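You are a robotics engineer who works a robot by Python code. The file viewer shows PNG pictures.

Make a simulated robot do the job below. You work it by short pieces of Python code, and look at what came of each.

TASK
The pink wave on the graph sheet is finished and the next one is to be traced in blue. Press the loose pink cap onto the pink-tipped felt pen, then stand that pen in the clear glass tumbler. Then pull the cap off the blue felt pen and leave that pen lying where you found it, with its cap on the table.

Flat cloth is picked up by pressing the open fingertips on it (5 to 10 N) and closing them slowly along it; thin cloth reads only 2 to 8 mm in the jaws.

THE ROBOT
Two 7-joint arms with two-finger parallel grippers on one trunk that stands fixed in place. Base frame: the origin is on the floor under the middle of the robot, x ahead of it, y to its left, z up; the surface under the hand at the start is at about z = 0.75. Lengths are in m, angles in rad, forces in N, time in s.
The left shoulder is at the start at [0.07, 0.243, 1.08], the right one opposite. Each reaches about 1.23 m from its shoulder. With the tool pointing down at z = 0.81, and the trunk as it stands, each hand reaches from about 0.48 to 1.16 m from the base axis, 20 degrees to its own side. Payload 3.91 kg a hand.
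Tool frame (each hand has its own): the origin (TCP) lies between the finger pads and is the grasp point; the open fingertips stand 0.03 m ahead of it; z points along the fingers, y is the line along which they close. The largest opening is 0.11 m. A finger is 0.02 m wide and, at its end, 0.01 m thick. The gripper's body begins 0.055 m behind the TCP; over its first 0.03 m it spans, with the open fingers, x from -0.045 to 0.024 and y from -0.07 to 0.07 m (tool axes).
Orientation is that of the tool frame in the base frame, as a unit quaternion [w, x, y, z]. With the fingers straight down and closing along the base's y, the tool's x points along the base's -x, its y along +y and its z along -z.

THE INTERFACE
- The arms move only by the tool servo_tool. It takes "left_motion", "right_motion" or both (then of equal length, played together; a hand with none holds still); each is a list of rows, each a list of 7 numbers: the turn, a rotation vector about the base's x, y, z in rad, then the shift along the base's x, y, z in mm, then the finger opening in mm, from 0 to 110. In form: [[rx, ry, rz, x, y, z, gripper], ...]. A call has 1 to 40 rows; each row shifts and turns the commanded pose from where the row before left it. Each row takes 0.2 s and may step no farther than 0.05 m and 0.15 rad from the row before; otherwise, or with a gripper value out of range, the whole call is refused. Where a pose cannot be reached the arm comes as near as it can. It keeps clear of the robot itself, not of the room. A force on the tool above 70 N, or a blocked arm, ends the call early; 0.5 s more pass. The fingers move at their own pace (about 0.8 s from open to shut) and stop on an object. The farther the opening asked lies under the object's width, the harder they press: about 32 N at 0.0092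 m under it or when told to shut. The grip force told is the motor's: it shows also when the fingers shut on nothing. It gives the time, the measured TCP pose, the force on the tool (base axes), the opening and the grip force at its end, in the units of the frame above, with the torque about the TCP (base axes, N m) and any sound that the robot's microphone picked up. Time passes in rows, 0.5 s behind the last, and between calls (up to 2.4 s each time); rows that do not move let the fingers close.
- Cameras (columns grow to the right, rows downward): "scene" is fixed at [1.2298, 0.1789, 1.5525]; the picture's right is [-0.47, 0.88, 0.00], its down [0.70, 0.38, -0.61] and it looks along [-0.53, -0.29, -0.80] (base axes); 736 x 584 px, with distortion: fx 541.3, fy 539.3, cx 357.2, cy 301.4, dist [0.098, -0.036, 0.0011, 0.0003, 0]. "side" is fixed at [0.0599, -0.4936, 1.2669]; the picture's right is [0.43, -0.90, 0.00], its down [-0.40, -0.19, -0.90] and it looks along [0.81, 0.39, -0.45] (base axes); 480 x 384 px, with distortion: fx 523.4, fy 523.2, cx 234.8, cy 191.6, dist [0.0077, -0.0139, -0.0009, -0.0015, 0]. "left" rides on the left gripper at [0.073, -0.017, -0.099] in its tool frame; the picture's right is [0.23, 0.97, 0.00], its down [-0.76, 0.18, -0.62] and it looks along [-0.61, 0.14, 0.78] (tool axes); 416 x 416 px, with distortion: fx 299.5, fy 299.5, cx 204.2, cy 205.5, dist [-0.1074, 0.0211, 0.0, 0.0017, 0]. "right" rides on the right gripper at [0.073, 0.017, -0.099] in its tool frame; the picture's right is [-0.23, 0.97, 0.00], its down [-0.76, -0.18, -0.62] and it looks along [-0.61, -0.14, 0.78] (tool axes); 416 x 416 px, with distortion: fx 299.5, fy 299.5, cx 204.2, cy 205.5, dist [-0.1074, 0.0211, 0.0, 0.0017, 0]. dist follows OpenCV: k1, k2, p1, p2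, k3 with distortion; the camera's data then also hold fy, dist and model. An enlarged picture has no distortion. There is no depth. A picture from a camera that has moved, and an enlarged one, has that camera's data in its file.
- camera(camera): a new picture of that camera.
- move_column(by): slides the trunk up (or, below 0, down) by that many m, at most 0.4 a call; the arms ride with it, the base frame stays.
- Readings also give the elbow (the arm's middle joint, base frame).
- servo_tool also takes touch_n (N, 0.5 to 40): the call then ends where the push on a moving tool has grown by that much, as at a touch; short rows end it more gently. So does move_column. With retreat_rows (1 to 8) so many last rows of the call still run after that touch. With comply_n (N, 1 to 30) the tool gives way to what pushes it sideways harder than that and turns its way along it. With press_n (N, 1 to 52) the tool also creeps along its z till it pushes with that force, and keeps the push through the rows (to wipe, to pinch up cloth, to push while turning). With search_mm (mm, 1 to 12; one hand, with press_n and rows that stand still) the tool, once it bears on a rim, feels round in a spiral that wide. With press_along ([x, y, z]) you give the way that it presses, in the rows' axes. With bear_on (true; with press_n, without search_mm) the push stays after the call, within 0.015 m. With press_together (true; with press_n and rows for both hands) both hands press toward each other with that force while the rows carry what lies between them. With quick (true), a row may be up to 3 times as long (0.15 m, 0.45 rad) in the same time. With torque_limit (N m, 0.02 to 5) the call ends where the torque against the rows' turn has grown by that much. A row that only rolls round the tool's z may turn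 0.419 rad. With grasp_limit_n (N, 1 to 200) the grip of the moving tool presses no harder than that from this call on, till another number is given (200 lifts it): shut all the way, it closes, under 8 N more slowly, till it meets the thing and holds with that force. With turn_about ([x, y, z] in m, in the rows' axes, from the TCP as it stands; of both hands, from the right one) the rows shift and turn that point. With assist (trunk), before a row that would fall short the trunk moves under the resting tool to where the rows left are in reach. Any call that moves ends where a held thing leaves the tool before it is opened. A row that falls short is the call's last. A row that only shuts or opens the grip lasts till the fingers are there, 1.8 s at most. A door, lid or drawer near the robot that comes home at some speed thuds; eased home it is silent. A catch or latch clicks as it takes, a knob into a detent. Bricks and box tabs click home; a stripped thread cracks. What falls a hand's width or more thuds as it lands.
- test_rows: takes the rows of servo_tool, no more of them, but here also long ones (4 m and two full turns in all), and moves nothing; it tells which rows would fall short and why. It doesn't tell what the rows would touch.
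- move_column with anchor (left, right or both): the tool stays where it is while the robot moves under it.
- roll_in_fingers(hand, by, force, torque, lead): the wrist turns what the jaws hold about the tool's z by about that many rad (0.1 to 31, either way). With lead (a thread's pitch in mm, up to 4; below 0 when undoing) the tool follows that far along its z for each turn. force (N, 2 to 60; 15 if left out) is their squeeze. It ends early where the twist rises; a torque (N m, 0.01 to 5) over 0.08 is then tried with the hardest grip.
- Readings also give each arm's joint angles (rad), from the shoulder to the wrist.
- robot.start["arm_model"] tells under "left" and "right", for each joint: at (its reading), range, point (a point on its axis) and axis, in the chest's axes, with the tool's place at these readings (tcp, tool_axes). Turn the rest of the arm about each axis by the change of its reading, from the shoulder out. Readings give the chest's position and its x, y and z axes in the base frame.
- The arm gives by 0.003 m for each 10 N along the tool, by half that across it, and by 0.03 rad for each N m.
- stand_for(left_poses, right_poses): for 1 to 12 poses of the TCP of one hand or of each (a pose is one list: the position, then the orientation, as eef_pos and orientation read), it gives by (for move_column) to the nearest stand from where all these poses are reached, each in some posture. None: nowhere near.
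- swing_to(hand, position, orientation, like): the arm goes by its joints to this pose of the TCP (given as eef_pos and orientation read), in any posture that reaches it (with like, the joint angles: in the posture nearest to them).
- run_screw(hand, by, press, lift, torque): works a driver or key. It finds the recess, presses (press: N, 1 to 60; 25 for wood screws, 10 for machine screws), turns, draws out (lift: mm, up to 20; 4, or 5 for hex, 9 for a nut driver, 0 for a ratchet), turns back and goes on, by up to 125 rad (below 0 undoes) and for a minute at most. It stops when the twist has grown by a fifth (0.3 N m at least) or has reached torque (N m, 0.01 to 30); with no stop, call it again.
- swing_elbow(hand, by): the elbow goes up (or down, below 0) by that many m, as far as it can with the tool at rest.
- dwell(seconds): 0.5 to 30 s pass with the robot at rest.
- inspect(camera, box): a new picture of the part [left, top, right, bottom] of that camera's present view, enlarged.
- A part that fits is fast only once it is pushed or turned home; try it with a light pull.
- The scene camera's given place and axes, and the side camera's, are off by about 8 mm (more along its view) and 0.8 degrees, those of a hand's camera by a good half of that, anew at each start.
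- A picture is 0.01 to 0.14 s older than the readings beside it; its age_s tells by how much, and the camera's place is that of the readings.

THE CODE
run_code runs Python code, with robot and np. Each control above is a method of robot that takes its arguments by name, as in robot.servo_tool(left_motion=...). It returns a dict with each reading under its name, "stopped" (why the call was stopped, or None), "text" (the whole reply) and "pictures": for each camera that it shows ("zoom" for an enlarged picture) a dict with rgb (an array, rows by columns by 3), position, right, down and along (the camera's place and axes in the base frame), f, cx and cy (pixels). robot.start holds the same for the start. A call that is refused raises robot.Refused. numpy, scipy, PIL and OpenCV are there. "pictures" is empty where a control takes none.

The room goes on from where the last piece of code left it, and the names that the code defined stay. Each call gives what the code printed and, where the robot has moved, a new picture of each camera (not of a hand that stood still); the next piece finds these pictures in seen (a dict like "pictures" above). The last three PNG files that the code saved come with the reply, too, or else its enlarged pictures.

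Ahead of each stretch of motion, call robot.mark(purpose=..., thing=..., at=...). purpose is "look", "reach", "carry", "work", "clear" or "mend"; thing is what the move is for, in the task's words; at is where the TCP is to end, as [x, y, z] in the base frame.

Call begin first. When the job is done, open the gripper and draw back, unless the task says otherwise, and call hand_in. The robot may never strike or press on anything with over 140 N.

Request:
begin()

```text
The code runs in /workdir/runs/start0.
clock: 0.0
left_eef_pos: [0.8592, 0.0577, 0.9944]
left_orientation: [-0.001, 0.001, 1.0, 0.001]
left_contact_force: [0.2, 0.2, -0.5]
left_torque: [-0.01, 0.0, 0.0]
left_gripper_width: 0.1104
left_grip_force: 0.0
left_joint angles: [1.478, 0.457, -1.218, 1.515, 1.459, -1.869, 1.025]
left_elbow: [0.5703, 0.4483, 1.046]
right_eef_pos: [0.6164, -0.4481, 1.0312]
right_orientation: [-0.001, 0.001, 1.0, 0.0]
right_contact_force: [0.2, -0.2, -0.2]
right_torque: [0.03, 0.0, 0.0]
right_gripper_width: 0.1099
right_grip_force: 0.1
right_joint angles: [1.105, 1.225, -0.705, 2.08, -1.508, 2.009, -2.34]
right_elbow: [0.2674, -0.7429, 1.0119]
trunk travel left (down, up): [-0.525, 0.415]
chest position: [0.0111, -0.0015, 1.0791]
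chest axes: [[1.0, -0.0002, -0.0095], [0.0002, 1.0, 0.0028], [0.0095, -0.0028, 1.0]]
at 0 s; pictures: scene, right, left, side
```

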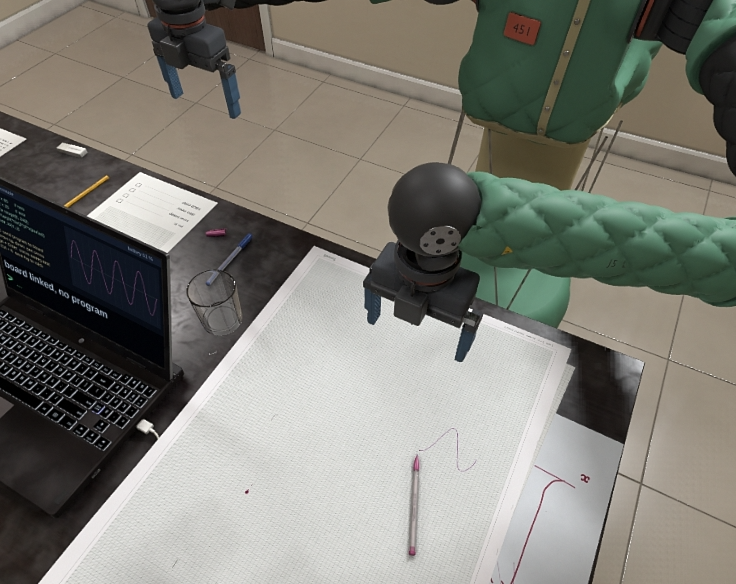

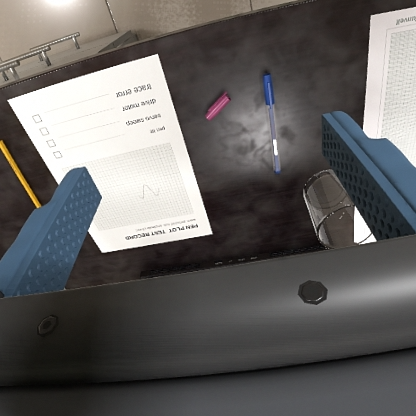

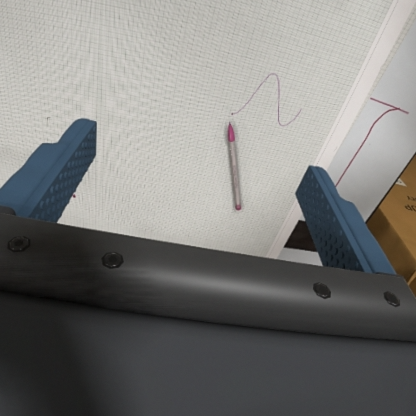

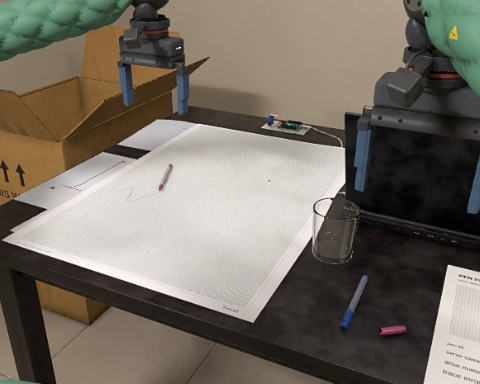

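```python
import numpy as np, cv2
from PIL import Image
print(robot.start.keys())
for k,p in robot.start['pictures'].items():
    print(k,{a:(b if a!='rgb' else b.shape) for a,b in p.items()})
print(robot.start['arm_model'])
z1=robot.inspect(camera='right',box=[190,60,310,180])
z2=robot.inspect(camera='left',box=[180,105,300,225])
z3=robot.inspect(camera='scene',box=[170,215,290,345])
print(z1['text']); print({a:(b if a!='rgb' else b.shape) for a,b in z1['pictures']['zoom'].items()})
```

```text
dict_keys(['stopped', 'text', 'clock', 'left_eef_pos', 'left_orientation', 'left_contact_force', 'left_torque', 'left_gripper_width', 'left_grip_force', 'left_joint angles', 'left_elbow', 'right_eef_pos', 'right_orientation', 'right_contact_force', 'right_torque', 'right_gripper_width', 'right_grip_force', 'right_joint angles', 'right_elbow', 'trunk travel left (down, up)', 'chest position', 'chest axes', 'pictures', 'arm_model'])
scene {'position': array([1.2298, 0.1789, 1.5525]), 'right': array([-0.4712,  0.882 ,  0.    ]), 'down': array([ 0.7019,  0.375 , -0.6056]), 'along': array([-0.5341, -0.2854, -0.7958]), 'f': 541.3, 'cx': 357.2, 'cy': 301.4, 'fy': 539.3, 'dist': array([ 0.098 , -0.036 ,  0.0011,  0.0003,  0.    ]), 'model': 'radial', 'age_s': 0.107, 'rgb': (584, 736, 3)}
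right {'position': array([ 0.5434, -0.4311,  1.1308]), 'right': array([ 2.284e-01,  9.736e-01, -9.000e-04]), 'down': array([ 0.7617, -0.1781,  0.623 ]), 'along': array([ 0.6063, -0.1429, -0.7823]), 'f': 299.5, 'cx': 204.2, 'cy': 205.5, 'fy': 299.5, 'dist': array([-0.1074,  0.0211,  0.    ,  0.0017,  0.    ]), 'model': 'radial', 'age_s': 0.025, 'rgb': (416, 416, 3)}
left {'position': array([0.787 , 0.0395, 1.0925]), 'right': array([-0.2277,  0.9737,  0.0025]), 'down': array([0.7624, 0.1767, 0.6226]), 'along': array([ 0.6058,  0.1437, -0.7826]), 'f': 299.5, 'cx': 204.2, 'cy': 205.5, 'fy': 299.5, 'dist': array([-0.1074,  0.0211,  0.    ,  0.0017,  0.    ]), 'model': 'radial', 'age_s': 0.037, 'rgb': (416, 416, 3)}
side {'position': array([ 0.0599, -0.4936,  1.2669]), 'right': array([ 0.431 , -0.9023,  0.    ]), 'down': array([-0.4019, -0.192 , -0.8954]), 'along': array([ 0.8079,  0.3859, -0.4454]), 'f': 523.4, 'cx': 234.8, 'cy': 191.6, 'fy': 523.2, 'dist': array([ 0.0077, -0.0139, -0.0009, -0.0015,  0.    ]), 'model': 'radial', 'age_s': 0.061, 'rgb': (384, 480, 3)}
{'left': {'at': [1.47864, 0.4578, -1.21876, 1.51512, 1.45944, -1.86977, 1.02451], 'range': [[-1.15192, 2.96706], [-0.40143, 2.56563], [-2.56563, 2.56563], [0.03491, 2.51327], [-2.86234, 2.86234], [-2.00713, 2.00713], [-3.00197, 3.00197]], 'point': [[0.0598, 0.1589, 0.0009], [0.0598, 0.2455, 0.0006], [0.2048, 0.3172, -0.0116], [0.5596, 0.4531, -0.0285], [0.6703, 0.341, 0.0171], [0.8369, 0.0642, 0.1213], [0.8379, 0.064, 0.0663]], 'axis': [[0.0, -1.0, 0.0028], [0.0826, 0.0028, 0.9966], [-0.894, -0.4417, 0.0753], [0.0743, -0.3119, -0.9472], [-0.4909, 0.8153, -0.307], [-0.8544, -0.5194, -0.0132], [-0.0181, 0.0043, 0.9998]], 'slides': [False, False, False, False, False, False, False], 'tcp': [0.8404, 0.0634, -0.0687], 'tool_axes':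 [[-0.9998, 0.0, -0.0181], [0.0001, 1.0, -0.0043], [0.0181, -0.0043, -0.9998]]}, 'right': {'at': [1.10444, 1.2254, -0.70529, 2.07973, -1.50709, 2.00957, -2.34136], 'range': [[-1.15192, 2.96706], [-0.40143, 2.56563], [-2.56563, 2.56563], [0.03491, 2.51327], [-2.86234, 2.86234], [-2.00713, 2.00713], [-3.00197, 3.00197]], 'point': [[0.0598, -0.1529, 0.0017], [0.0597, -0.2395, 0.002], [0.109, -0.3922, -0.0218], [0.2568, -0.7404, -0.062], [0.3822, -0.6629, 0.0098], [0.5938, -0.4418, 0.1568], [0.5948, -0.4421, 0.1018]], 'axis': [[0.0, -1.0, 0.0028], [-0.4411, -0.0025, -0.8974], [0.3038, -0.9414, -0.1467], [-0.3571, -0.2553, 0.8985], [0.6233, 0.6513, 0.4328], [-0.717, 0.6969, -0.0161], [0.0177, -0.0049, -0.9998]], 'slides': [False, False, False, False, False, False, False], 'tcp': [0.5972, -0.4427, -0.0332], 'tool_axes': [[-0.9998, 0.0006, -0.0177], [0.0007, 1.0, -0.0049], [0.0177, -0.0049, -0.9998]]}}
3.31 times; it has an f, cx and cy of its own
{'position': array([ 0.5434, -0.4311,  1.1308]), 'right': array([ 2.284e-01,  9.736e-01, -9.000e-04]), 'down': array([ 0.7617, -0.1781,  0.623 ]), 'along': array([ 0.6063, -0.1429, -0.7823]), 'f': 992.0, 'cx': 50.6, 'cy': 500.5, 'age_s': 0.025, 'rgb': (416, 416, 3)}
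at 0 s; pictures: 002_zoom.png, 003_zoom.png, 004_zoom.png
```

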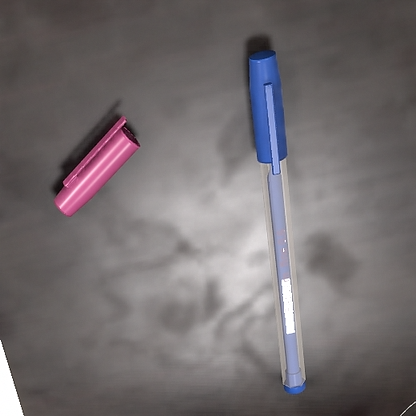

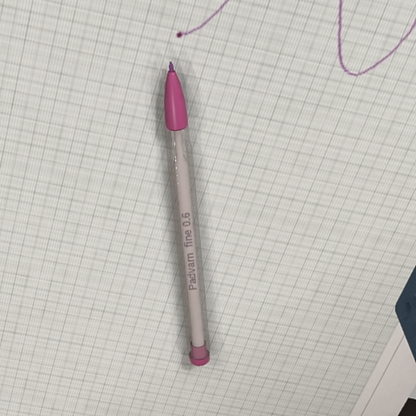

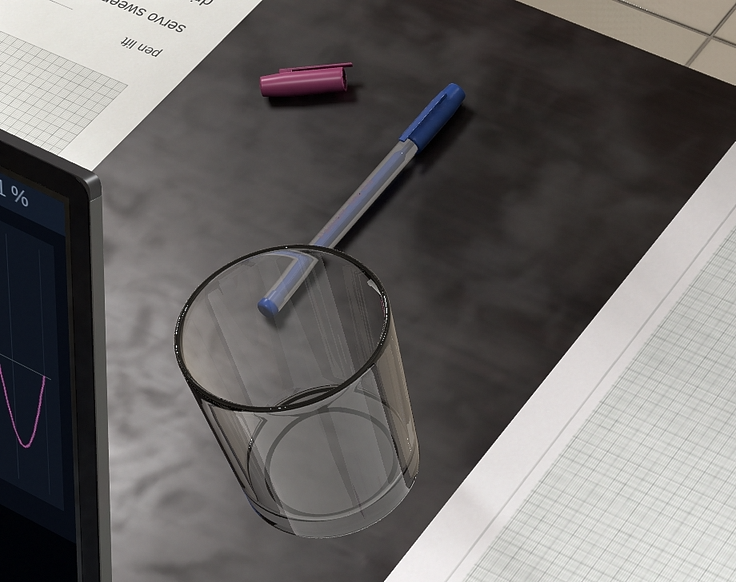

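```python
Z={}
Z['r1']=z1['pictures']['zoom'];Z['l1']=z2['pictures']['zoom'];Z['s1']=z3['pictures']['zoom']
def zoom(name,cam,box):
    Z[name]=robot.inspect(camera=cam,box=box)['pictures']['zoom']; return Z[name]
zoom('d1','side',[300,255,420,351])
zoom('d2','side',[290,185,390,275])
zoom('s2','scene',[355,440,480,570])
```

```text
at 0 s; pictures: 005_zoom.png, 006_zoom.png, 007_zoom.png
```

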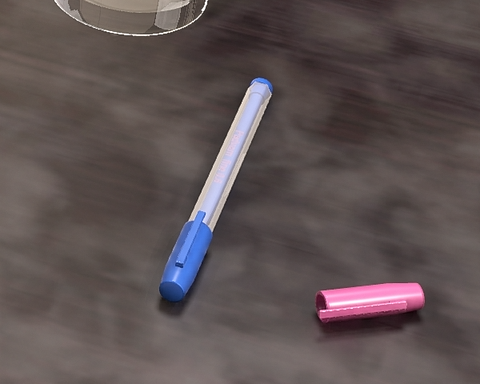

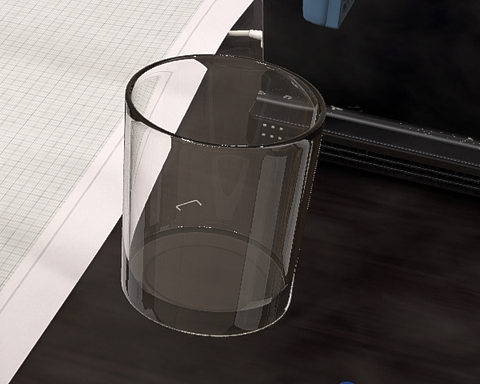

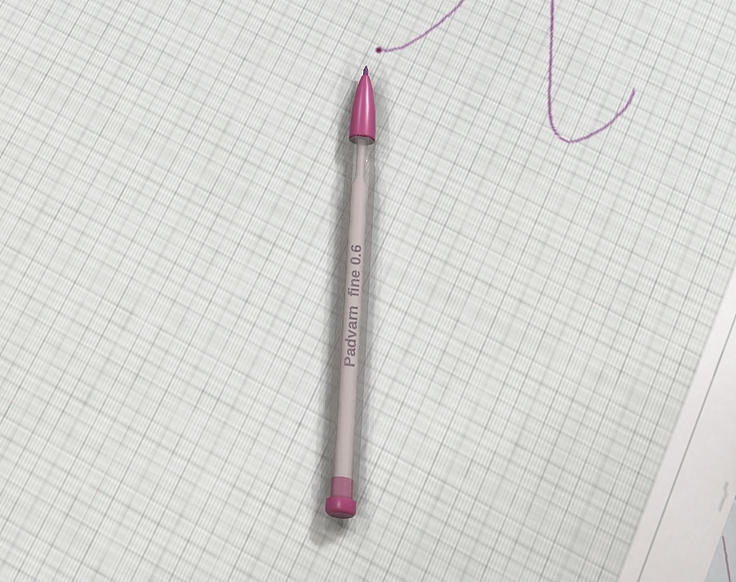

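```python
zoom('d3','side',[125,150,205,214])
zoom('r2','right',[195,80,250,135])
zoom('r3','right',[280,150,390,260])
```

```text
at 0 s; pictures: 008_zoom.png, 009_zoom.png, 010_zoom.png
```

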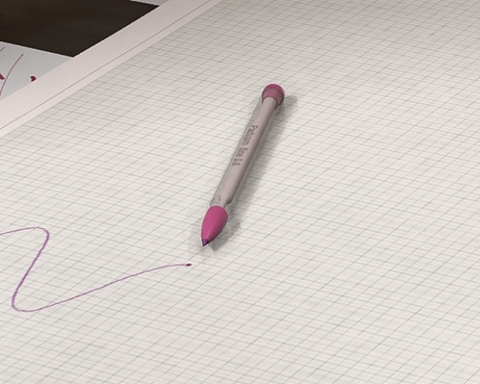

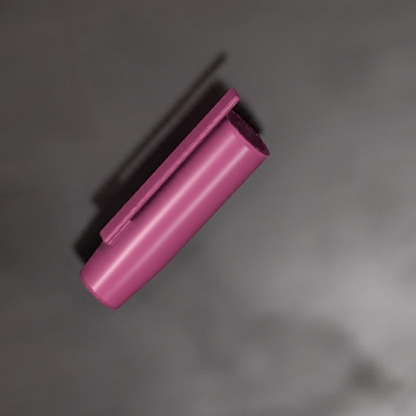

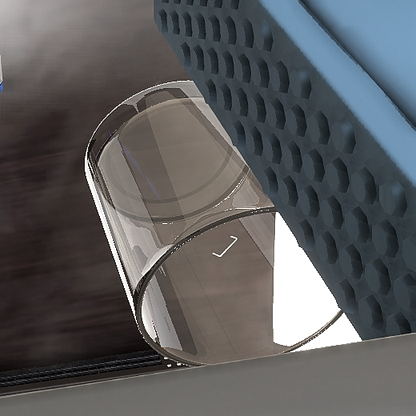

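```python
def ray(p,u,v):
    if 'dist' in p and p.get('dist') is not None:
        K=np.array([[p['f'],0,p['cx']],[0,p.get('fy',p['f']),p['cy']],[0,0,1]])
        x,y=cv2.undistortPoints(np.array([[[u,v]]],float),K,np.array(p['dist'],float))[0,0]
    else:
        x=(u-p['cx'])/p['f'];y=(v-p['cy'])/p['f']
    d=x*np.array(p['right'])+y*np.array(p['down'])+np.array(p['along'])
    return np.array(p['position']),d/np.linalg.norm(d)
def onz(p,u,v,z):
    o,d=ray(p,u,v); return o+d*(z-o[2])/d[2]
def tri(obs):
    A=np.zeros((3,3));b=np.zeros(3);R=[]
    for p,u,v in obs:
        o,d=ray(p,u,v);M=np.eye(3)-np.outer(d,d);A+=M;b+=M@o;R.append((o,M))
    X=np.linalg.solve(A,b)
    return X,[round(float(np.linalg.norm(M@(X-o)))*1000,1) for o,M in R]
def proj(p,X):
    X=np.array(X)-p['position'];x=X@p['right']/(X@p['along']);y=X@p['down']/(X@p['along'])
    if 'dist' in p and p.get('dist') is not None:
        k1,k2,p1,p2,k3=p['dist'];r2=x*x+y*y;s=1+k1*r2+k2*r2*r2+k3*r2**3
        x,y=x*s+2*p1*x*y+p2*(r2+2*x*x),y*s+p1*(r2+2*y*y)+2*p2*x*y
    return np.array([p['f']*x+p['cx'],p.get('fy',p['f'])*y+p['cy']])
np.set_printoptions(precision=4,suppress=True)
F={
'pinktip':[('l1',171,62),('s2',366,66),('d3',204,246)],
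'pinkend':[('l1',200,361),('s2',340,513),('d3',274,91)],
'dot':[('l1',179.5,35),('s2',379,50),('d3',189,265)],
'capopen':[('r1',131,137),('s1',346,79),('d1',321,302)],
'capclosed':[('r1',62,208),('s1',262,86),('d1',423,294)],
'bluecapend':[('r1',262,56),('s1',456,90),('d1',171,291)],
'bluecapmouth':[('r1',272,160),('s1',410,146),('d1',199,226)],
'blueend':[('r1',295,390),('s1',267,308),('d1',262,84)],
}
for k,o in F.items():
    print(k,*tri([(Z[n],u,v) for n,u,v in o]))
    for n,u,v in o: print('    ',n,onz(Z[n],u,v,0.756))
```

```text
pinktip [0.9144 0.1037 0.7582] [3.0, 7.6, 4.8]
     l1 [0.9174 0.1019 0.756 ]
     s2 [0.9091 0.1097 0.756 ]
     d3 [0.9177 0.1004 0.756 ]
pinkend [1.0417 0.1531 0.7584] [2.6, 7.2, 5.2]
     l1 [1.0426 0.1512 0.756 ]
     s2 [1.0382 0.1596 0.756 ]
     d3 [1.05   0.1524 0.756 ]
dot [0.9059 0.1047 0.7541] [3.3, 7.8, 4.7]
     l1 [0.9075 0.102  0.756 ]
     s2 [0.9021 0.1113 0.756 ]
     d3 [0.9023 0.0968 0.756 ]
capopen [ 0.6689 -0.4292  0.7587] [2.2, 4.5, 2.4]
     r1 [ 0.6716 -0.4306  0.756 ]
     s1 [ 0.6655 -0.4266  0.756 ]
     d1 [ 0.6736 -0.431   0.756 ]
capclosed [ 0.6898 -0.4607  0.758 ] [2.0, 4.4, 2.8]
     r1 [ 0.6925 -0.4618  0.756 ]
     s1 [ 0.6872 -0.4577  0.756 ]
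     d1 [ 0.6936 -0.4632  0.756 ]
bluecapend [ 0.6516 -0.3796  0.7591] [1.9, 3.9, 2.3]
     r1 [ 0.6541 -0.3801  0.756 ]
     s1 [ 0.6475 -0.3782  0.756 ]
     d1 [ 0.6561 -0.381   0.756 ]
bluecapmouth [ 0.6897 -0.3792  0.7592] [1.9, 5.0, 3.2]
     r1 [ 0.6923 -0.3801  0.756 ]
     s1 [ 0.6859 -0.3763  0.756 ]
     d1 [ 0.696 -0.381  0.756]
blueend [ 0.7936 -0.379   0.7575] [2.6, 5.0, 3.0]
     r1 [ 0.7976 -0.3797  0.756 ]
     s1 [ 0.791  -0.3751  0.756 ]
     d1 [ 0.7966 -0.3817  0.756 ]
at 0 s; pictures: none, as the robot has not moved
```

```python
zoom('d4','side',[100,0,220,125])
zoom('d5','side',[340,60,480,230])
zoom('s3','scene',[350,230,500,370])
```

```text
at 0 s; pictures: 011_zoom.png, 012_zoom.png, 013_zoom.png
```

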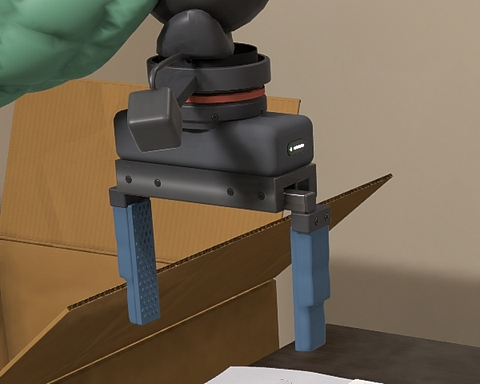

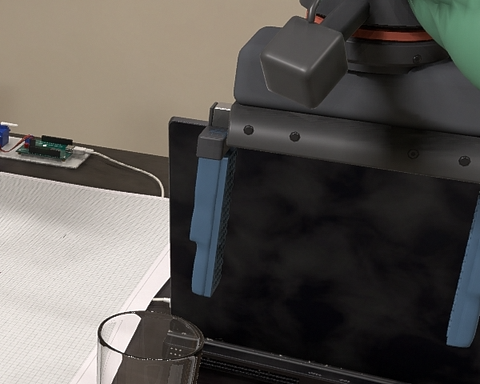

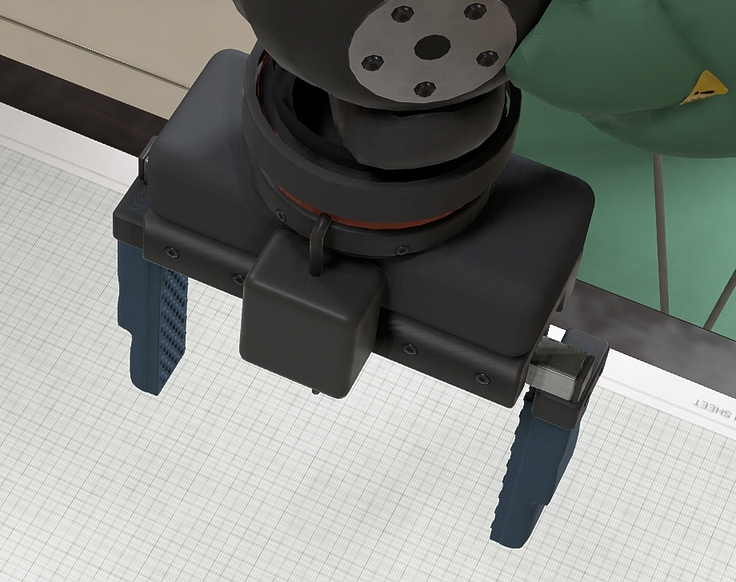

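```python
zoom('s4','scene',[130,0,280,125])
zoom('s5','scene',[0,100,360,440])
zoom('d6','side',[220,90,480,384])
```

```text
at 0 s; pictures: 014_zoom.png, 015_zoom.png, 016_zoom.png
```

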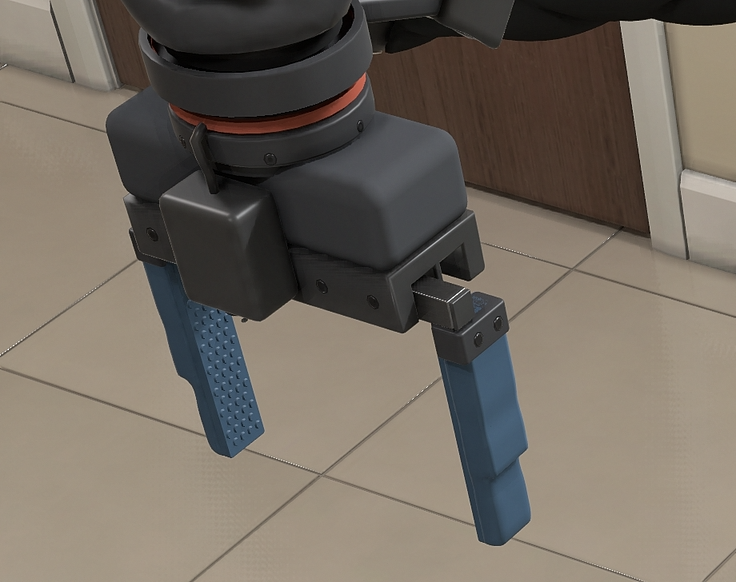

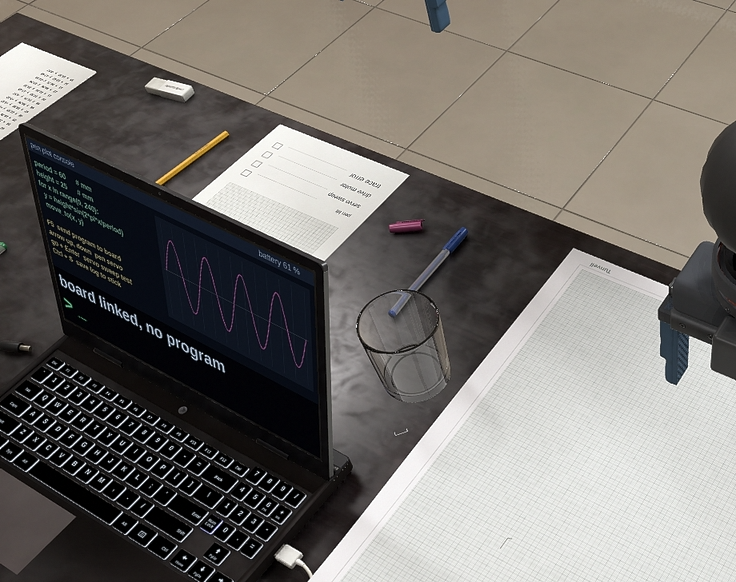

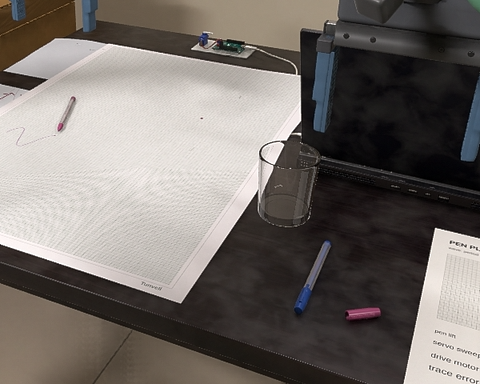

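```python
zoom('lf1','left',[45,100,125,180]);zoom('lf2','left',[275,145,355,225]);zoom('rf1','right',[45,145,125,225]);zoom('rf2','right',[300,95,380,175])
im=np.vstack([np.hstack([Z['lf1']['rgb'],Z['lf2']['rgb']]),np.hstack([Z['rf1']['rgb'],Z['rf2']['rgb']])])
Image.fromarray(im).save('f.png')
from scipy.spatial.transform import Rotation as Rot
def q2R(q): return Rot.from_quat([q[1],q[2],q[3],q[0]]).as_matrix()
def R2q(R):
    q=Rot.from_matrix(R).as_quat(); return [float(q[3]),float(q[0]),float(q[1]),float(q[2])]
S=robot.start
for h,ns in (('left',['lf1','lf2']),('right',['rf1','rf2'])):
    R=q2R(S[h+'_orientation']);p=np.array(S[h+'_eef_pos'])
    print(h,p,R, R.T@(S['pictures'][h]['position']-p))
    for n,sy in zip(ns,(-1,1)):
        for sx in (1,-1):
            print(n,sx,proj(Z[n],p+R@np.array([sx*.01,sy*.055,.03])))
```

```text
left [0.8592 0.0577 0.9944] [[-1.     0.002 -0.002]
 [ 0.002  1.     0.002]
 [ 0.002  0.002 -1.   ]] [ 0.0724 -0.0181 -0.098 ]
lf1 1 [256.403  112.4887]
lf1 -1 [256.4296 298.252 ]
lf2 1 [215.6899 120.2747]
lf2 -1 [130.3343 275.3083]
right [ 0.6164 -0.4481  1.0312] [[-1.     0.002 -0.002]
 [ 0.002  1.     0.   ]
 [ 0.002 -0.    -1.   ]] [ 0.0732  0.0169 -0.0995]
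rf1 1 [263.6722 116.8139]
rf1 -1 [344.9904 268.2377]
rf2 1 [ 86.3771 138.8191]
rf2 -1 [ 84.9918 321.157 ]
at 0 s; pictures: f.png
```

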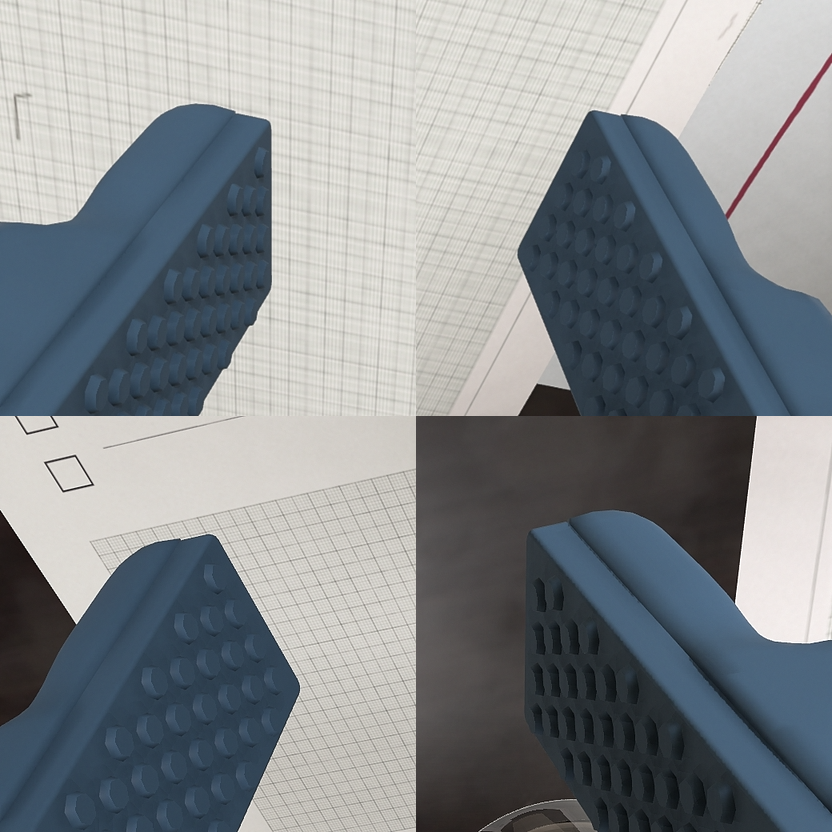

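```python
def sheet(names,fn,cols=3):
    ims=[Z[n]['rgb'] for n in names]
    H=max(i.shape[0] for i in ims);W=max(i.shape[1] for i in ims)
    rows=(len(ims)+cols-1)//cols
    out=np.zeros((H*rows,W*min(cols,len(ims)),3),np.uint8)
    for k,i in enumerate(ims): out[(k//cols)*H:(k//cols)*H+i.shape[0],(k%cols)*W:(k%cols)*W+i.shape[1]]=i
    Image.fromarray(out).save(fn)
zoom('r4','right',[0,25,230,255])
zoom('r5','right',[336,0,416,80])
zoom('s6','scene',[80,160,230,270])
zoom('s7','scene',[290,230,390,310])
zoom('d7','side',[200,280,280,344])
zoom('d8','side',[410,250,480,306])
sheet(['r4','r5'],'a.png');sheet(['s6','s7'],'b.png');sheet(['d7','d8'],'c.png')
```

```text
at 0 s; pictures: a.png, b.png, c.png
```

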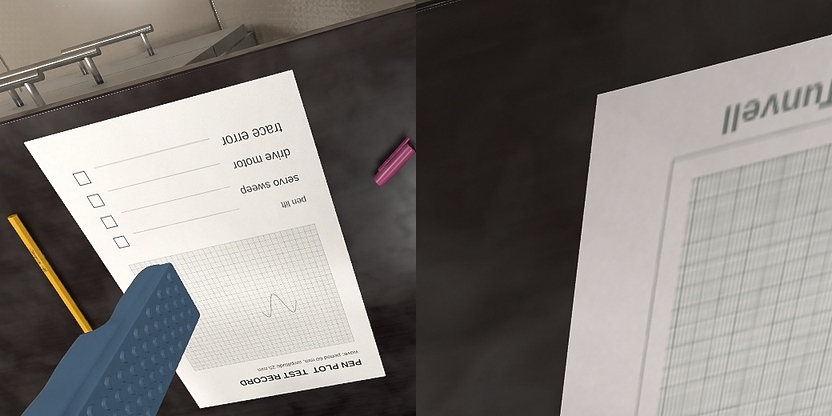

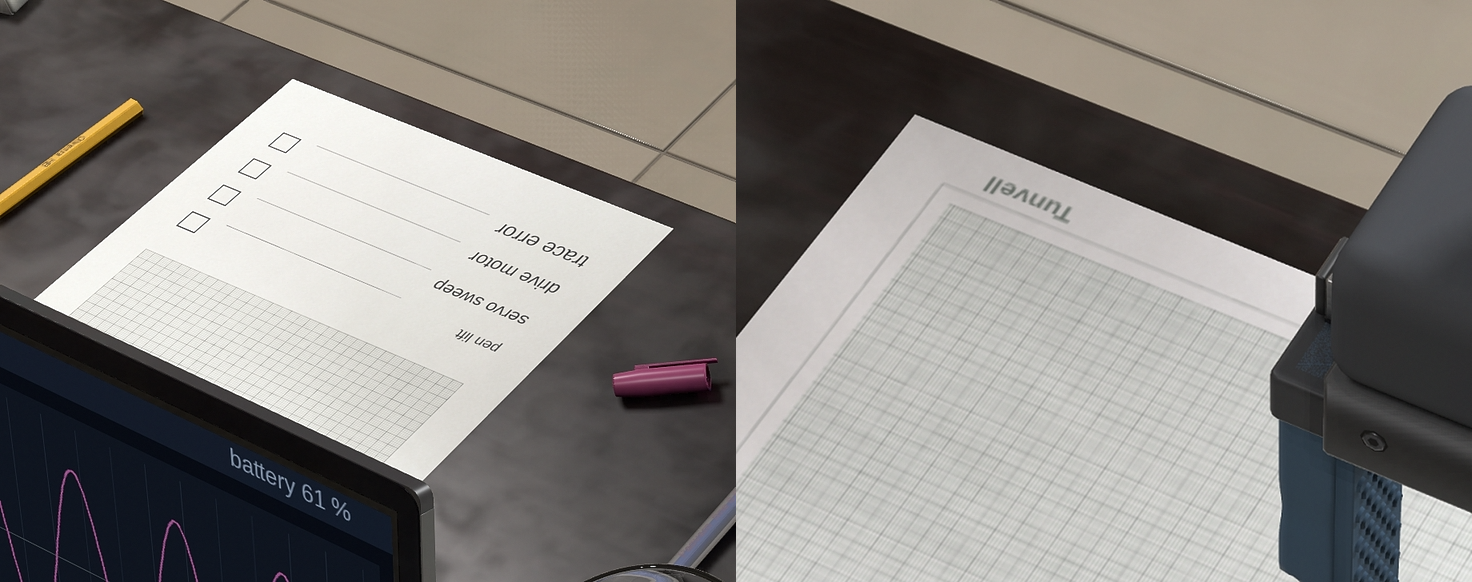

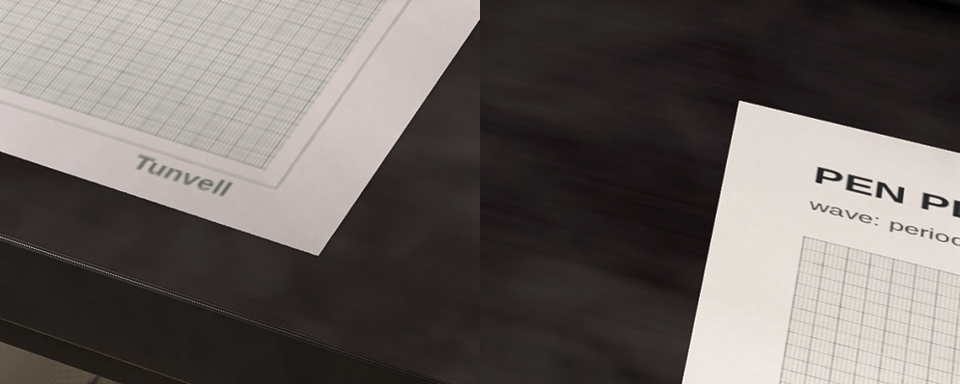

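```python
from scipy.optimize import least_squares
CAM={'r':'right','l':'left','s':'scene','d':'side'}
F.update({
'recA':[('r4',292,70),('s6',673,228.5)],
'recB':[('r4',23.5,142),('s6',293,79)],
'recC':[('r4',385.5,376),('d8',259,100.5)],
'recG':[('r4',315.5,224),('s6',464,383)],
'recG2':[('r4',354,341),('d8',323,236)],
'box1':[('r4',81.7,178),('s6',284.5,143)],
'box4':[('r4',121,242),('s6',193,222)],
'gA':[('r5',181.5,95),('s7',179,114.5),('d7',318.5,255.5)],
'gB':[('r5',257,159),('s7',206,183),('d7',277,188)],
'gC':[('r5',277,177.5),('s7',214,204),('d7',265,169)],
'waveend':[('s2',634,90),('L0',301.5,109)],
'lap1':[('s5',325,263),('d5',171,118)],
'staple':[('s5',401,432.5),('d2',189,204),('r3',226,248)],
})
Z['L0']=S['pictures']['left'];Z['R0']=S['pictures']['right'];Z['S0']=S['pictures']['scene'];Z['D0']=S['pictures']['side']
F['ink']=[('S0',246.7,491.7),('d6',201,118)]
flat=['recA','recB','recC','recG','recG2','box1','box4','staple']
sheetp=['gA','gB','gC','dot','waveend','ink']
def pose(r,h): return np.array(r[h+'_eef_pos']),q2R(r[h+'_orientation'])
PL0=pose(S,'left');PR0=pose(S,'right')
# finger obs: (pic,u,v,pose,sx,y)
FO=[('lf1',271,121,PL0,1,-.055),('lf1',271,288,PL0,-1,-.055),('lf2',177,110,PL0,1,.055),('lf2',101,251,PL0,-1,.055),
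('rf1',216,117,PR0,1,-.055),('rf1',301,273,PR0,-1,-.055),('rf2',111,113,PR0,1,.055),('rf2',109,302,PR0,-1,.055),
('s4',231,457,PR0,-1,-.055),('s4',264,429,PR0,1,-.055),('s4',479,540,PR0,-1,.055),
('s3',157,395,PL0,-1,-.055),('s3',184,352,PL0,1,-.055),('s3',490,538,PL0,-1,.055),
('d4',139,325,PL0,1,.055),('d4',159,319,PL0,-1,.055),('d4',295,349,PL0,1,-.055),
('d5',210,296,PR0,1,.055),('d5',446,343,PR0,1,-.055)]
def corr(p,c):
    B=np.array([p['right'],p['down'],p['along']]).T
    U,_,Vt=np.linalg.svd(B);B=U@Vt
    q=dict(p);q['position']=p['position']+B@c[:3];B2=B@Rot.from_rotvec(c[3:]).as_matrix()
    q['right'],q['down'],q['along']=B2.T
    return q
cams=['r','l','s','d']
def bundle(verbose=True):
    global C,PT,EX
    names=list(F)
    x0=np.concatenate([np.zeros(24),[0.0095,0.03,0.0,0.75,0.751]]+[tri([(Z[n],u,v) for n,u,v in F[k]])[0] for k in names])
    def res(x,rep=False):
        c={k:x[6*i:6*i+6] for i,k in enumerate(cams)};w,tz,dy,zt,zs=x[24:29];r=[]
        cache={}
        def P(n):
            if n not in cache: cache[n]=corr(Z[n],c[n[0].lower()])
            return cache[n]
        for k in cams:
            s=(0.004,0.006) if k in 'rl' else (0.006,0.010)
            r+=list(c[k][:3]/(np.array([1,1,1.5])*s[0]))+list(c[k][3:]/s[1])
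        r+=[(w-.0095)/.0005,(tz-.03)/.0005,dy/.0005,(zt-.75)/.01,(zs-zt-.0005)/.0007]
        for i,k in enumerate(names):
            X=x[29+3*i:32+3*i]
            for n,u,v in F[k]:
                p=P(n);dist=np.linalg.norm(X-p['position'])
                e=(proj(p,X)-[u,v])/p['f']*dist
                sg=0.0005 if (k in flat or k in sheetp) and k!='staple' else 0.001
                if k=='lap1': sg=0.003
                r+=list(e/sg)
                if rep: print(k,n,(e*1000).round(1),end='; ')
            if k in flat: r.append((X[2]-zt)/.0004)
            if k in sheetp: r.append((X[2]-zs)/.0004)
            if rep: print(X)
        for n,u,v,(p0,R0),sx,y in FO:
            X=p0+R0@np.array([sx*w,y+np.sign(y)*dy,tz]);p=P(n);dist=np.linalg.norm(X-p['position'])
            e=(proj(p,X)-[u,v])/p['f']*dist
            r+=list(e/(0.0004 if n[0].lower() in 'rl' else 0.001))
            if rep: print(n,(e*1000).round(1),end='; ')
        return np.array(r)
    s=least_squares(res,x0,x_scale=0.001,loss='soft_l1',f_scale=2)
    C={k:s.x[6*i:6*i+6] for i,k in enumerate(cams)};PT={k:s.x[29+3*i:32+3*i] for i,k in enumerate(names)};EX=s.x[24:29]
    if verbose: res(s.x,True)
    cov=np.linalg.inv(s.jac.T@s.jac)
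    print('\n',C,EX,np.sqrt(np.diag(cov))[24:29],s.cost)
bundle()
def CZ(n): return corr(Z[n],C[n[0].lower()])
```

```text
pinktip l1 [-0.1  0. ]; pinktip s2 [-0.2  0. ]; pinktip d3 [-0.4 -0. ]; [0.9173 0.1027 0.7539]
pinkend l1 [-0.2  0.3]; pinkend s2 [-0.  -0.1]; pinkend d3 [-0.3  0.2]; [1.0456 0.1521 0.7553]
dot l1 [0.1 0. ]; dot s2 [-0.3  0. ]; dot d3 [-0.3  0.1]; [0.9087 0.1038 0.7497]
capopen r1 [ 0.3 -0.1]; capopen s1 [-0.6 -0.2]; capopen d1 [-0.2  0.2]; [ 0.674  -0.4291  0.7554]
capclosed r1 [-0.4  0.3]; capclosed s1 [-0.5 -0.2]; capclosed d1 [-1.   0.2]; [ 0.6947 -0.4607  0.7547]
bluecapend r1 [ 0.1 -0.2]; bluecapend s1 [0.2 0.2]; bluecapend d1 [ 0.5 -0.2]; [ 0.6569 -0.3796  0.7558]
bluecapmouth r1 [0.7 0.2]; bluecapmouth s1 [-0.9 -0.4]; bluecapmouth d1 [-0.3  0.7]; [ 0.6948 -0.3793  0.7559]
blueend r1 [ 0.4 -0.5]; blueend s1 [-1.  -0.1]; blueend d1 [-0.3  0.1]; [ 0.7983 -0.3795  0.7544]
recA r4 [-0.  -0.1]; recA s6 [-0.1  0.1]; [ 0.6058 -0.4995  0.7492]
recB r4 [0.  0.1]; recB s6 [ 0.1 -0.1]; [ 0.6051 -0.7091  0.749 ]
recC r4 [-0.  -0.2]; recC d8 [ 0.1 -0.3]; [ 0.902  -0.4999  0.749 ]
recG r4 [-0.3 -0.2]; recG s6 [0.1 0.5]; [ 0.7191 -0.5188  0.7494]
recG2 r4 [ 0.1 -0.2]; recG2 d8 [ 0.1 -0.2]; [ 0.8484 -0.5196  0.749 ]
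box1 r4 [0.  0.2]; box1 s6 [ 0.1 -0.2]; [ 0.6397 -0.6834  0.7489]
box4 r4 [0.  0.1]; box4 s6 [ 0.  -0.1]; [ 0.6968 -0.6836  0.749 ]
gA r5 [ 0.1 -0.1]; gA s7 [-0.1 -0.1]; gA d7 [ 0.  -0.2]; [ 0.6176 -0.2554  0.7495]
gB r5 [-0.1  0.2]; gB s7 [ 0.1 -0.2]; gB d7 [-0.1  0.1]; [ 0.6359 -0.2357  0.7496]
gC r5 [0.1 0.2]; gC s7 [ 0.1 -0.3]; gC d7 [0.1 0.2]; [ 0.6413 -0.23    0.7496]
waveend s2 [0.1 0.3]; waveend L0 [-0.2 -0.3]; [0.8824 0.1835 0.7499]
lap1 s5 [-0.2 -0.1]; lap1 d5 [-0.2  0.1]; [ 0.911  -0.2924  0.9917]
staple s5 [-0.6 -0.2]; staple d2 [-1.3  0. ]; staple r3 [-0.4  0.1]; [ 0.914  -0.2805  0.7491]
ink S0 [0.4 0.1]; ink d6 [0.5 0.1]; [ 1.08   -0.0915  0.7498]
lf1 [ 0.1 -0.2]; lf1 [ 0.  -0.1]; lf2 [-0.1  0.1]; lf2 [0.1 0.3]; rf1 [-0.2  0.1]; rf1 [ 0.  -0.2]; rf2 [0.1 0.1]; rf2 [ 0. -0.]; s4 [0.1 0.3]; s4 [0.3 0.9]; s4 [-0.3  0.3]; s3 [ 0.4 -0.1]; s3 [ 0.5 -0.4]; s3 [-0.4 -0.4]; d4 [1.5 0.1]; d4 [ 0.3 -1.3]; d4 [-0.4  0.8]; d5 [0.3 0.1]; d5 [-0.  -0.2]; 
 {'r': array([0.0012, 0.0002, 0.0084, 0.004 , 0.0002, 0.0069]), 'l': array([ 0.0023,  0.0029, -0.0088,  0.0032, -0.0071,  0.0024]), 's': array([-0.005 ,  0.005 ,  0.006 , -0.001 , -0.0033,  0.0059]), 'd': array([-0.003 , -0.0027,  0.0005, -0.0034,  0.0011, -0.0023])} [0.0096 0.03   0.0006 0.7491 0.7497] [0.0001 0.0005 0.0002 0.001  0.0009] 19.256059650266096
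at 0 s; pictures: none, as the robot has not moved
```

```python
rim=[('s1',174,345),('s1',391,310),('s1',295,244),('s1',262,412),('d2',125,95),('d2',326,115),('d2',215,55),('d2',240,148),('r3',134,305),('r3',262,207)]
def f(x): return [np.linalg.norm(onz(CZ(n),u,v,x[2])[:2]-x[:2])-x[3] for n,u,v in rim]
s=least_squares(f,[.84,-.3,.85,.04]);TUM=s.x;print('tumbler rim',s.x,s.fun)
for n,u,v in [('d2',215,335),('s1',320,539),('d2',135,310),('d2',285,316),('s1',400,505)]:
    print(np.linalg.norm(onz(CZ(n),u,v,.7495)[:2]-TUM[:2]))
print('edge',onz(CZ('s5'),400,162,.749),onz(CZ('s5'),650,260,.749))
print('lap far top',onz(CZ('s5'),20,125,.9917),'lap base corner',onz(CZ('s5'),352,462,.765))
AM=S['arm_model'];CH=np.array(S['chest position']);CA=np.array(S['chest axes']).T
def fk(h,q,full=False):
    m=AM[h];T=np.eye(4);pts=[];axs=[]
    for i in range(7):
        a=np.array(m['axis'][i]);a=a/np.linalg.norm(a);p=np.array(m['point'][i])
        pts.append(CH+CA@(T[:3,:3]@p+T[:3,3]));axs.append(CA@T[:3,:3]@a)
        R=Rot.from_rotvec(a*(q[i]-m['at'][i])).as_matrix();M=np.eye(4);M[:3,:3]=R;M[:3,3]=p-R@p;T=T@M
    p=CH+CA@(T[:3,:3]@np.array(m['tcp'])+T[:3,3]);R=CA@T[:3,:3]@np.array(m['tool_axes']).T
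    return (p,R,pts,axs) if full else (p,R)
for h in ('left','right'): print(fk(h,S[h+'_joint angles']))
def ik(h,p,R,q0,w=0.01):
    rg=np.array(AM[h]['range']);q0=np.clip(q0,rg[:,0]+1e-3,rg[:,1]-1e-3)
    def r(q):
        a,B=fk(h,q);return np.concatenate([(a-p)*10,Rot.from_matrix(B@R.T).as_rotvec()*2,w*(q-q0)])
    s=least_squares(r,q0,bounds=(rg[:,0],rg[:,1]));return s.x,np.linalg.norm(s.fun[:3])/10,np.linalg.norm(s.fun[3:6])/2
def Rg(d,tilt):
    # tool x (camera side) along horizontal d; fingers lean toward d by tilt (deg)
    d=np.array([d[0],d[1],0.]);d/=np.linalg.norm(d);t=np.radians(tilt);up=np.array([0,0,1.])
    z=np.sin(t)*d-np.cos(t)*up;x=np.cos(t)*d+np.sin(t)*up
    return np.array([x,np.cross(z,x),z]).T
pd=PT['pinktip']-PT['pinkend'];print(np.linalg.norm(pd));pd[2]=0;pd/=np.linalg.norm(pd)
cd=PT['capopen']-PT['capclosed'];print(np.linalg.norm(cd));cd[2]=0;cd/=np.linalg.norm(cd);print(pd,cd)
for t in (0,15,20,25):
    R=Rg(pd,t);g=PT['pinkend']+pd*.025;q,e1,e2=ik('left',g-R[:,2]*.025,R,np.array(S['left_joint angles']));print(t,q,e1,e2,fk('left',q,1)[2][3])
for t in (0,20,30,40):
    R=Rg(cd,t);g=PT['capopen']-cd*.018;q,e1,e2=ik('right',g-R[:,2]*.025,R,np.array(S['right_joint angles']));print(t,q,e1,e2,fk('right',q,1)[2][3])
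```

```text
tumbler rim [ 0.8493 -0.3081  0.8405  0.04  ] [-0.0002  0.0002 -0.      0.0002 -0.      0.0001 -0.0004 -0.001   0.0006
  0.0005]
0.033436395531746065
0.03498435819282094
0.03534631763172733
0.03549784494049418
0.035391347280412905
edge [ 0.5913 -0.5251  0.749 ] [ 0.5923 -0.1679  0.749 ]
lap far top [ 0.9073 -0.6501  0.9917] lap base corner [ 0.969  -0.2922  0.765 ]
(array([0.8509, 0.0612, 1.0025]), array([[-1.    ,  0.0003,  0.009 ],
       [ 0.0002,  1.    , -0.0027],
       [-0.009 , -0.0027, -1.    ]]))
(array([ 0.6081, -0.444 ,  1.0394]), array([[-0.9999,  0.002 ,  0.0101],
       [ 0.002 ,  1.    , -0.0021],
       [-0.0101, -0.0021, -1.    ]]))
0.1374085180897292
0.03780252756637607
[-0.9333 -0.359   0.    ] [-0.5486  0.8361  0.    ]
0 [ 1.3469  0.3282 -1.3164  0.9309  1.2934 -1.5865  0.9409] 3.6110299612240046e-06 8.742248831101244e-06 [0.5835 0.3841 0.9727]
15 [ 1.3683  0.2047 -1.2719  0.6193  1.4289 -1.7451  0.7692] 9.308320624619747e-06 4.101239675552696e-05 [0.5989 0.319  0.9827]
20 [ 1.3845  0.1362 -1.2588  0.4557  1.4526 -1.8016  0.6859] 1.6991916075771562e-05 7.769976301667171e-05 [0.6043 0.2822 0.991 ]
25 [ 1.4246  0.0017 -1.2499  0.1463  1.4469 -1.8437  0.5251] 0.0020569266559152836 0.009436993538704138 [0.6077 0.2095 1.0127]
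0 [ 0.7909  1.1336 -0.8201  1.9279 -1.8486  1.6931 -1.4942] 1.7681169280196366e-06 2.5598089435495876e-05 [ 0.2688 -0.7195  0.9196]
20 [ 0.8057  1.1297 -0.8196  1.7737 -1.5081  1.6823 -1.6036] 1.1714569404379705e-06 1.9642702579883814e-05 [ 0.2725 -0.7185  0.9213]
30 [ 0.8048  1.1169 -0.8206  1.6914 -1.3507  1.7025 -1.6556] 9.087454683360577e-07 1.832530921227624e-05 [ 0.2767 -0.7152  0.9168]
40 [ 0.7986  1.0976 -0.8211  1.6082 -1.2011  1.7373 -1.6997] 7.267384095036812e-07 1.8604274302450678e-05 [ 0.2822 -0.7101  0.9092]
at 0 s; pictures: none, as the robot has not moved
```

```python
X,e=tri([(CZ('d5'),305,62),(CZ('s4'),472,8)]);print('housing in tool',PR0[1].T@(X-PR0[0]),e)
ZT,ZS=EX[3],EX[4]
UP=np.array([0,0,1.])
def tcp_from_corner(c,R,sx=-1): return np.array(c)-R@np.array([sx*.01,0,.03])
RLg=Rg(pd,18);cL=PT['pinkend']+pd*.013;cL[2]=ZS+.0005;pLg=tcp_from_corner(cL,RLg)
RRg=Rg(cd,40);cR=PT['capclosed']+cd*.020;cR[2]=ZT+.0005;pRg=tcp_from_corner(cR,RRg)
print(pLg,pRg)
def longrows(p0,R0,wps,g):
    rows=[]
    for p,R in wps:
        rows.append(list(Rot.from_matrix(R@R0.T).as_rotvec())+list((p-p0)*1000)+[g]);p0,R0=p,R
    return [[float(v) for v in r] for r in rows]
RLm=Rg([0,-1],18);RRm=Rg([0,1],40)
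cRm=np.array([.74,-.16,.86]);pRm=tcp_from_corner(cRm,RRm);pLm=tcp_from_corner(cRm+[0,.106,0],RLm)
RLb=Rg([-1,0],0);pLb=np.array([.762,-.3795,ZT+.0305]);RRb=Rg([-1,0],-45);pRb=tcp_from_corner([.677,-.3795,ZT+.0005],RRb,1)
RRt=Rg([-1,0],-30);pRt=np.array([.865,-.308,.89])
L=longrows(*PL0,[(pLg,RLg),(pLm+[0,.05,0],RLm),(pLm,RLm),(pLm+[-.03,.12,.08],RLm),(pLm+[-.03,.12,.08],RLb),(pLb+[0,0,.14],RLb),(pLb,RLb),(pLb,RLb)],12)
Rr=longrows(*PR0,[(pRg,RRg),(pRm,RRm),(pRm,RRm),(pRt+[0,0,.11],RRt),(pRt,RRt),(pRb,RRb),(pRb,RRb),(pRb+[-.05,0,0],RRb)],12)
t=robot.test_rows(left_motion=L,right_motion=Rr);print(t['text'])
```

```text
housing in tool [ 0.0787  0.0197 -0.1107] [2.1, 2.1]
[1.0332 0.1473 0.7818] [ 0.6901 -0.4537  0.779 ]
every row is in reach
at 0 s; pictures: scene, side
```

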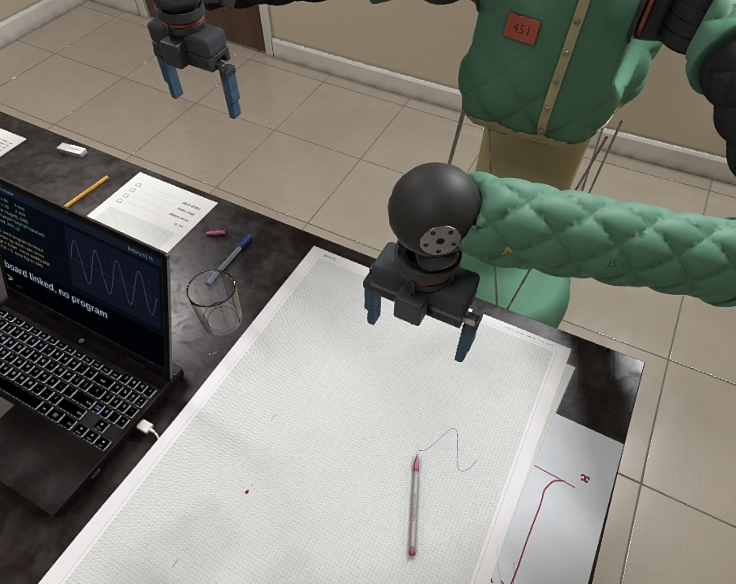

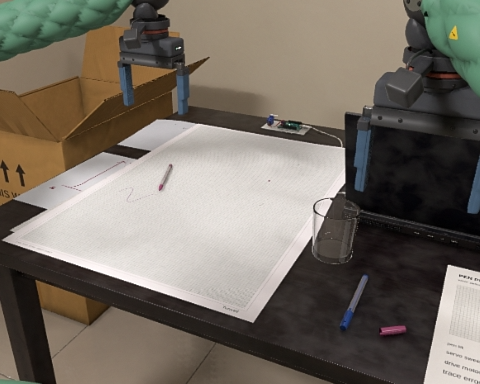

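```python
from scipy.interpolate import CubicSpline, PchipInterpolator
from scipy.spatial.transform import Slerp
CMD={'left':[PL0[0].copy(),PL0[1].copy(),110.],'right':[PR0[0].copy(),PR0[1].copy(),110.]}
def path(h,wps,n,ease=True,ts=None):
    # wps: list of (p,R,g); smooth path from the commanded pose
    P=[CMD[h]]+[list(w) for w in wps]
    if ts is None:
        d=[max(np.linalg.norm(b[0]-a[0])/.05,Rot.from_matrix(b[1]@a[1].T).magnitude()/.15,1e-3) for a,b in zip(P,P[1:])]
        t=np.concatenate([[0],np.cumsum(d)]);t/=t[-1]
    else: t=np.array([0]+list(ts),float)
    u=np.arange(n+1)/n
    if ease:
        uu=np.linspace(0,1,1001);v=np.minimum(1,np.minimum(uu,1-uu)/.25+.12);c=np.concatenate([[0],np.cumsum((v[1:]+v[:-1])/2)]);u=np.interp(u,uu,c/c[-1])
    pos=PchipInterpolator(t,np.array([w[0] for w in P]))(u)
    Rs=Slerp(t,Rot.from_matrix([w[1] for w in P]))(np.clip(u,0,1));g=np.interp(u,t,[w[2] for w in P])
    rows=[]
    for i in range(n):
        rows.append([float(x) for x in list((Rs[i+1]*Rs[i].inv()).as_rotvec())+list((pos[i+1]-pos[i])*1000)+[g[i+1]]])
    return rows
def chk(rows):
    a=np.array(rows);return np.linalg.norm(a[:,:3],axis=1).max().round(3),np.linalg.norm(a[:,3:6],axis=1).max().round(1)
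def still(h,n,g=None): return [[0,0,0,0,0,0,float(CMD[h][2] if g is None else g)] for _ in range(n)]
LOG=[]
def go(left=None,right=None,**kw):
    global last
    a={}
    if left: a['left_motion']=left
    if right: a['right_motion']=right
    r=robot.servo_tool(**a,**kw);last=r;LOG.append(r)
    for h,rows in (('left',left),('right',right)):
        if rows:
            for w in rows:
                CMD[h][0]=CMD[h][0]+np.array(w[3:6])/1000;CMD[h][1]=Rot.from_rotvec(w[:3]).as_matrix()@CMD[h][1];CMD[h][2]=w[6]
    print(r['text'])
    for h in ('left','right'):
        p,R=pose(r,h);print(h,'meas-cmd mm',((p-CMD[h][0])*1000).round(1),'rot',Rot.from_matrix(R@CMD[h][1].T).as_rotvec().round(4))
    return r
L=path('left',[(pLg+UP*.035,RLg,34)],13);Rr=path('right',[(pRg+UP*.035,RRg,34)],13)
print(chk(L),chk(Rr))
robot.mark(purpose='reach',thing='pink-tipped felt pen (left hand) and loose pink cap (right hand)',at=[float(x) for x in pLg])
r=go(L,Rr)
```

```text
(np.float64(0.046), np.float64(25.2)) (np.float64(0.114), np.float64(21.9))
clock: 4.4
left_eef_pos: [1.0331, 0.1481, 0.8183]
left_orientation: [-0.155, -0.183, 0.97, -0.028]
left_contact_force: [0.2, 0.0, -0.4]
left_torque: [0.01, 0.02, 0.01]
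left_gripper_width: 0.0331
left_grip_force: 0.1
left_joint angles: [1.44, 0.223, -1.351, 0.625, 1.559, -1.798, 0.784]
left_elbow: [0.6023, 0.3285, 1.0175]
right_eef_pos: [0.6883, -0.4521, 0.8174]
right_orientation: [-0.301, 0.446, 0.827, 0.163]
right_contact_force: [0.0, -0.6, -0.6]
right_torque: [0.0, 0.0, -0.04]
right_gripper_width: 0.0341
right_grip_force: 0.1
right_joint angles: [0.986, 1.176, -1.014, 1.679, -1.093, 1.681, -1.667]
right_elbow: [0.2755, -0.7273, 0.9635]
left joints allow a turn about the tool's z of: [3.665, -2.269]
right joints allow a turn about the tool's z of: [4.712, -1.396]
trunk travel left (down, up): [-0.525, 0.415]
chest position: [0.0117, -0.0029, 1.0788]
chest axes: [[0.9999, 0.0, -0.0107], [0.0, 1.0, 0.0032], [0.0107, -0.0032, 0.9999]]
left meas-cmd mm [-0.1  0.8  1.5] rot [0.0014 0.003  0.0053]
right meas-cmd mm [-1.8  1.6  3.4] rot [ 0.0011 -0.0006  0.0005]
at 4 s; pictures: scene, right, left, side
```

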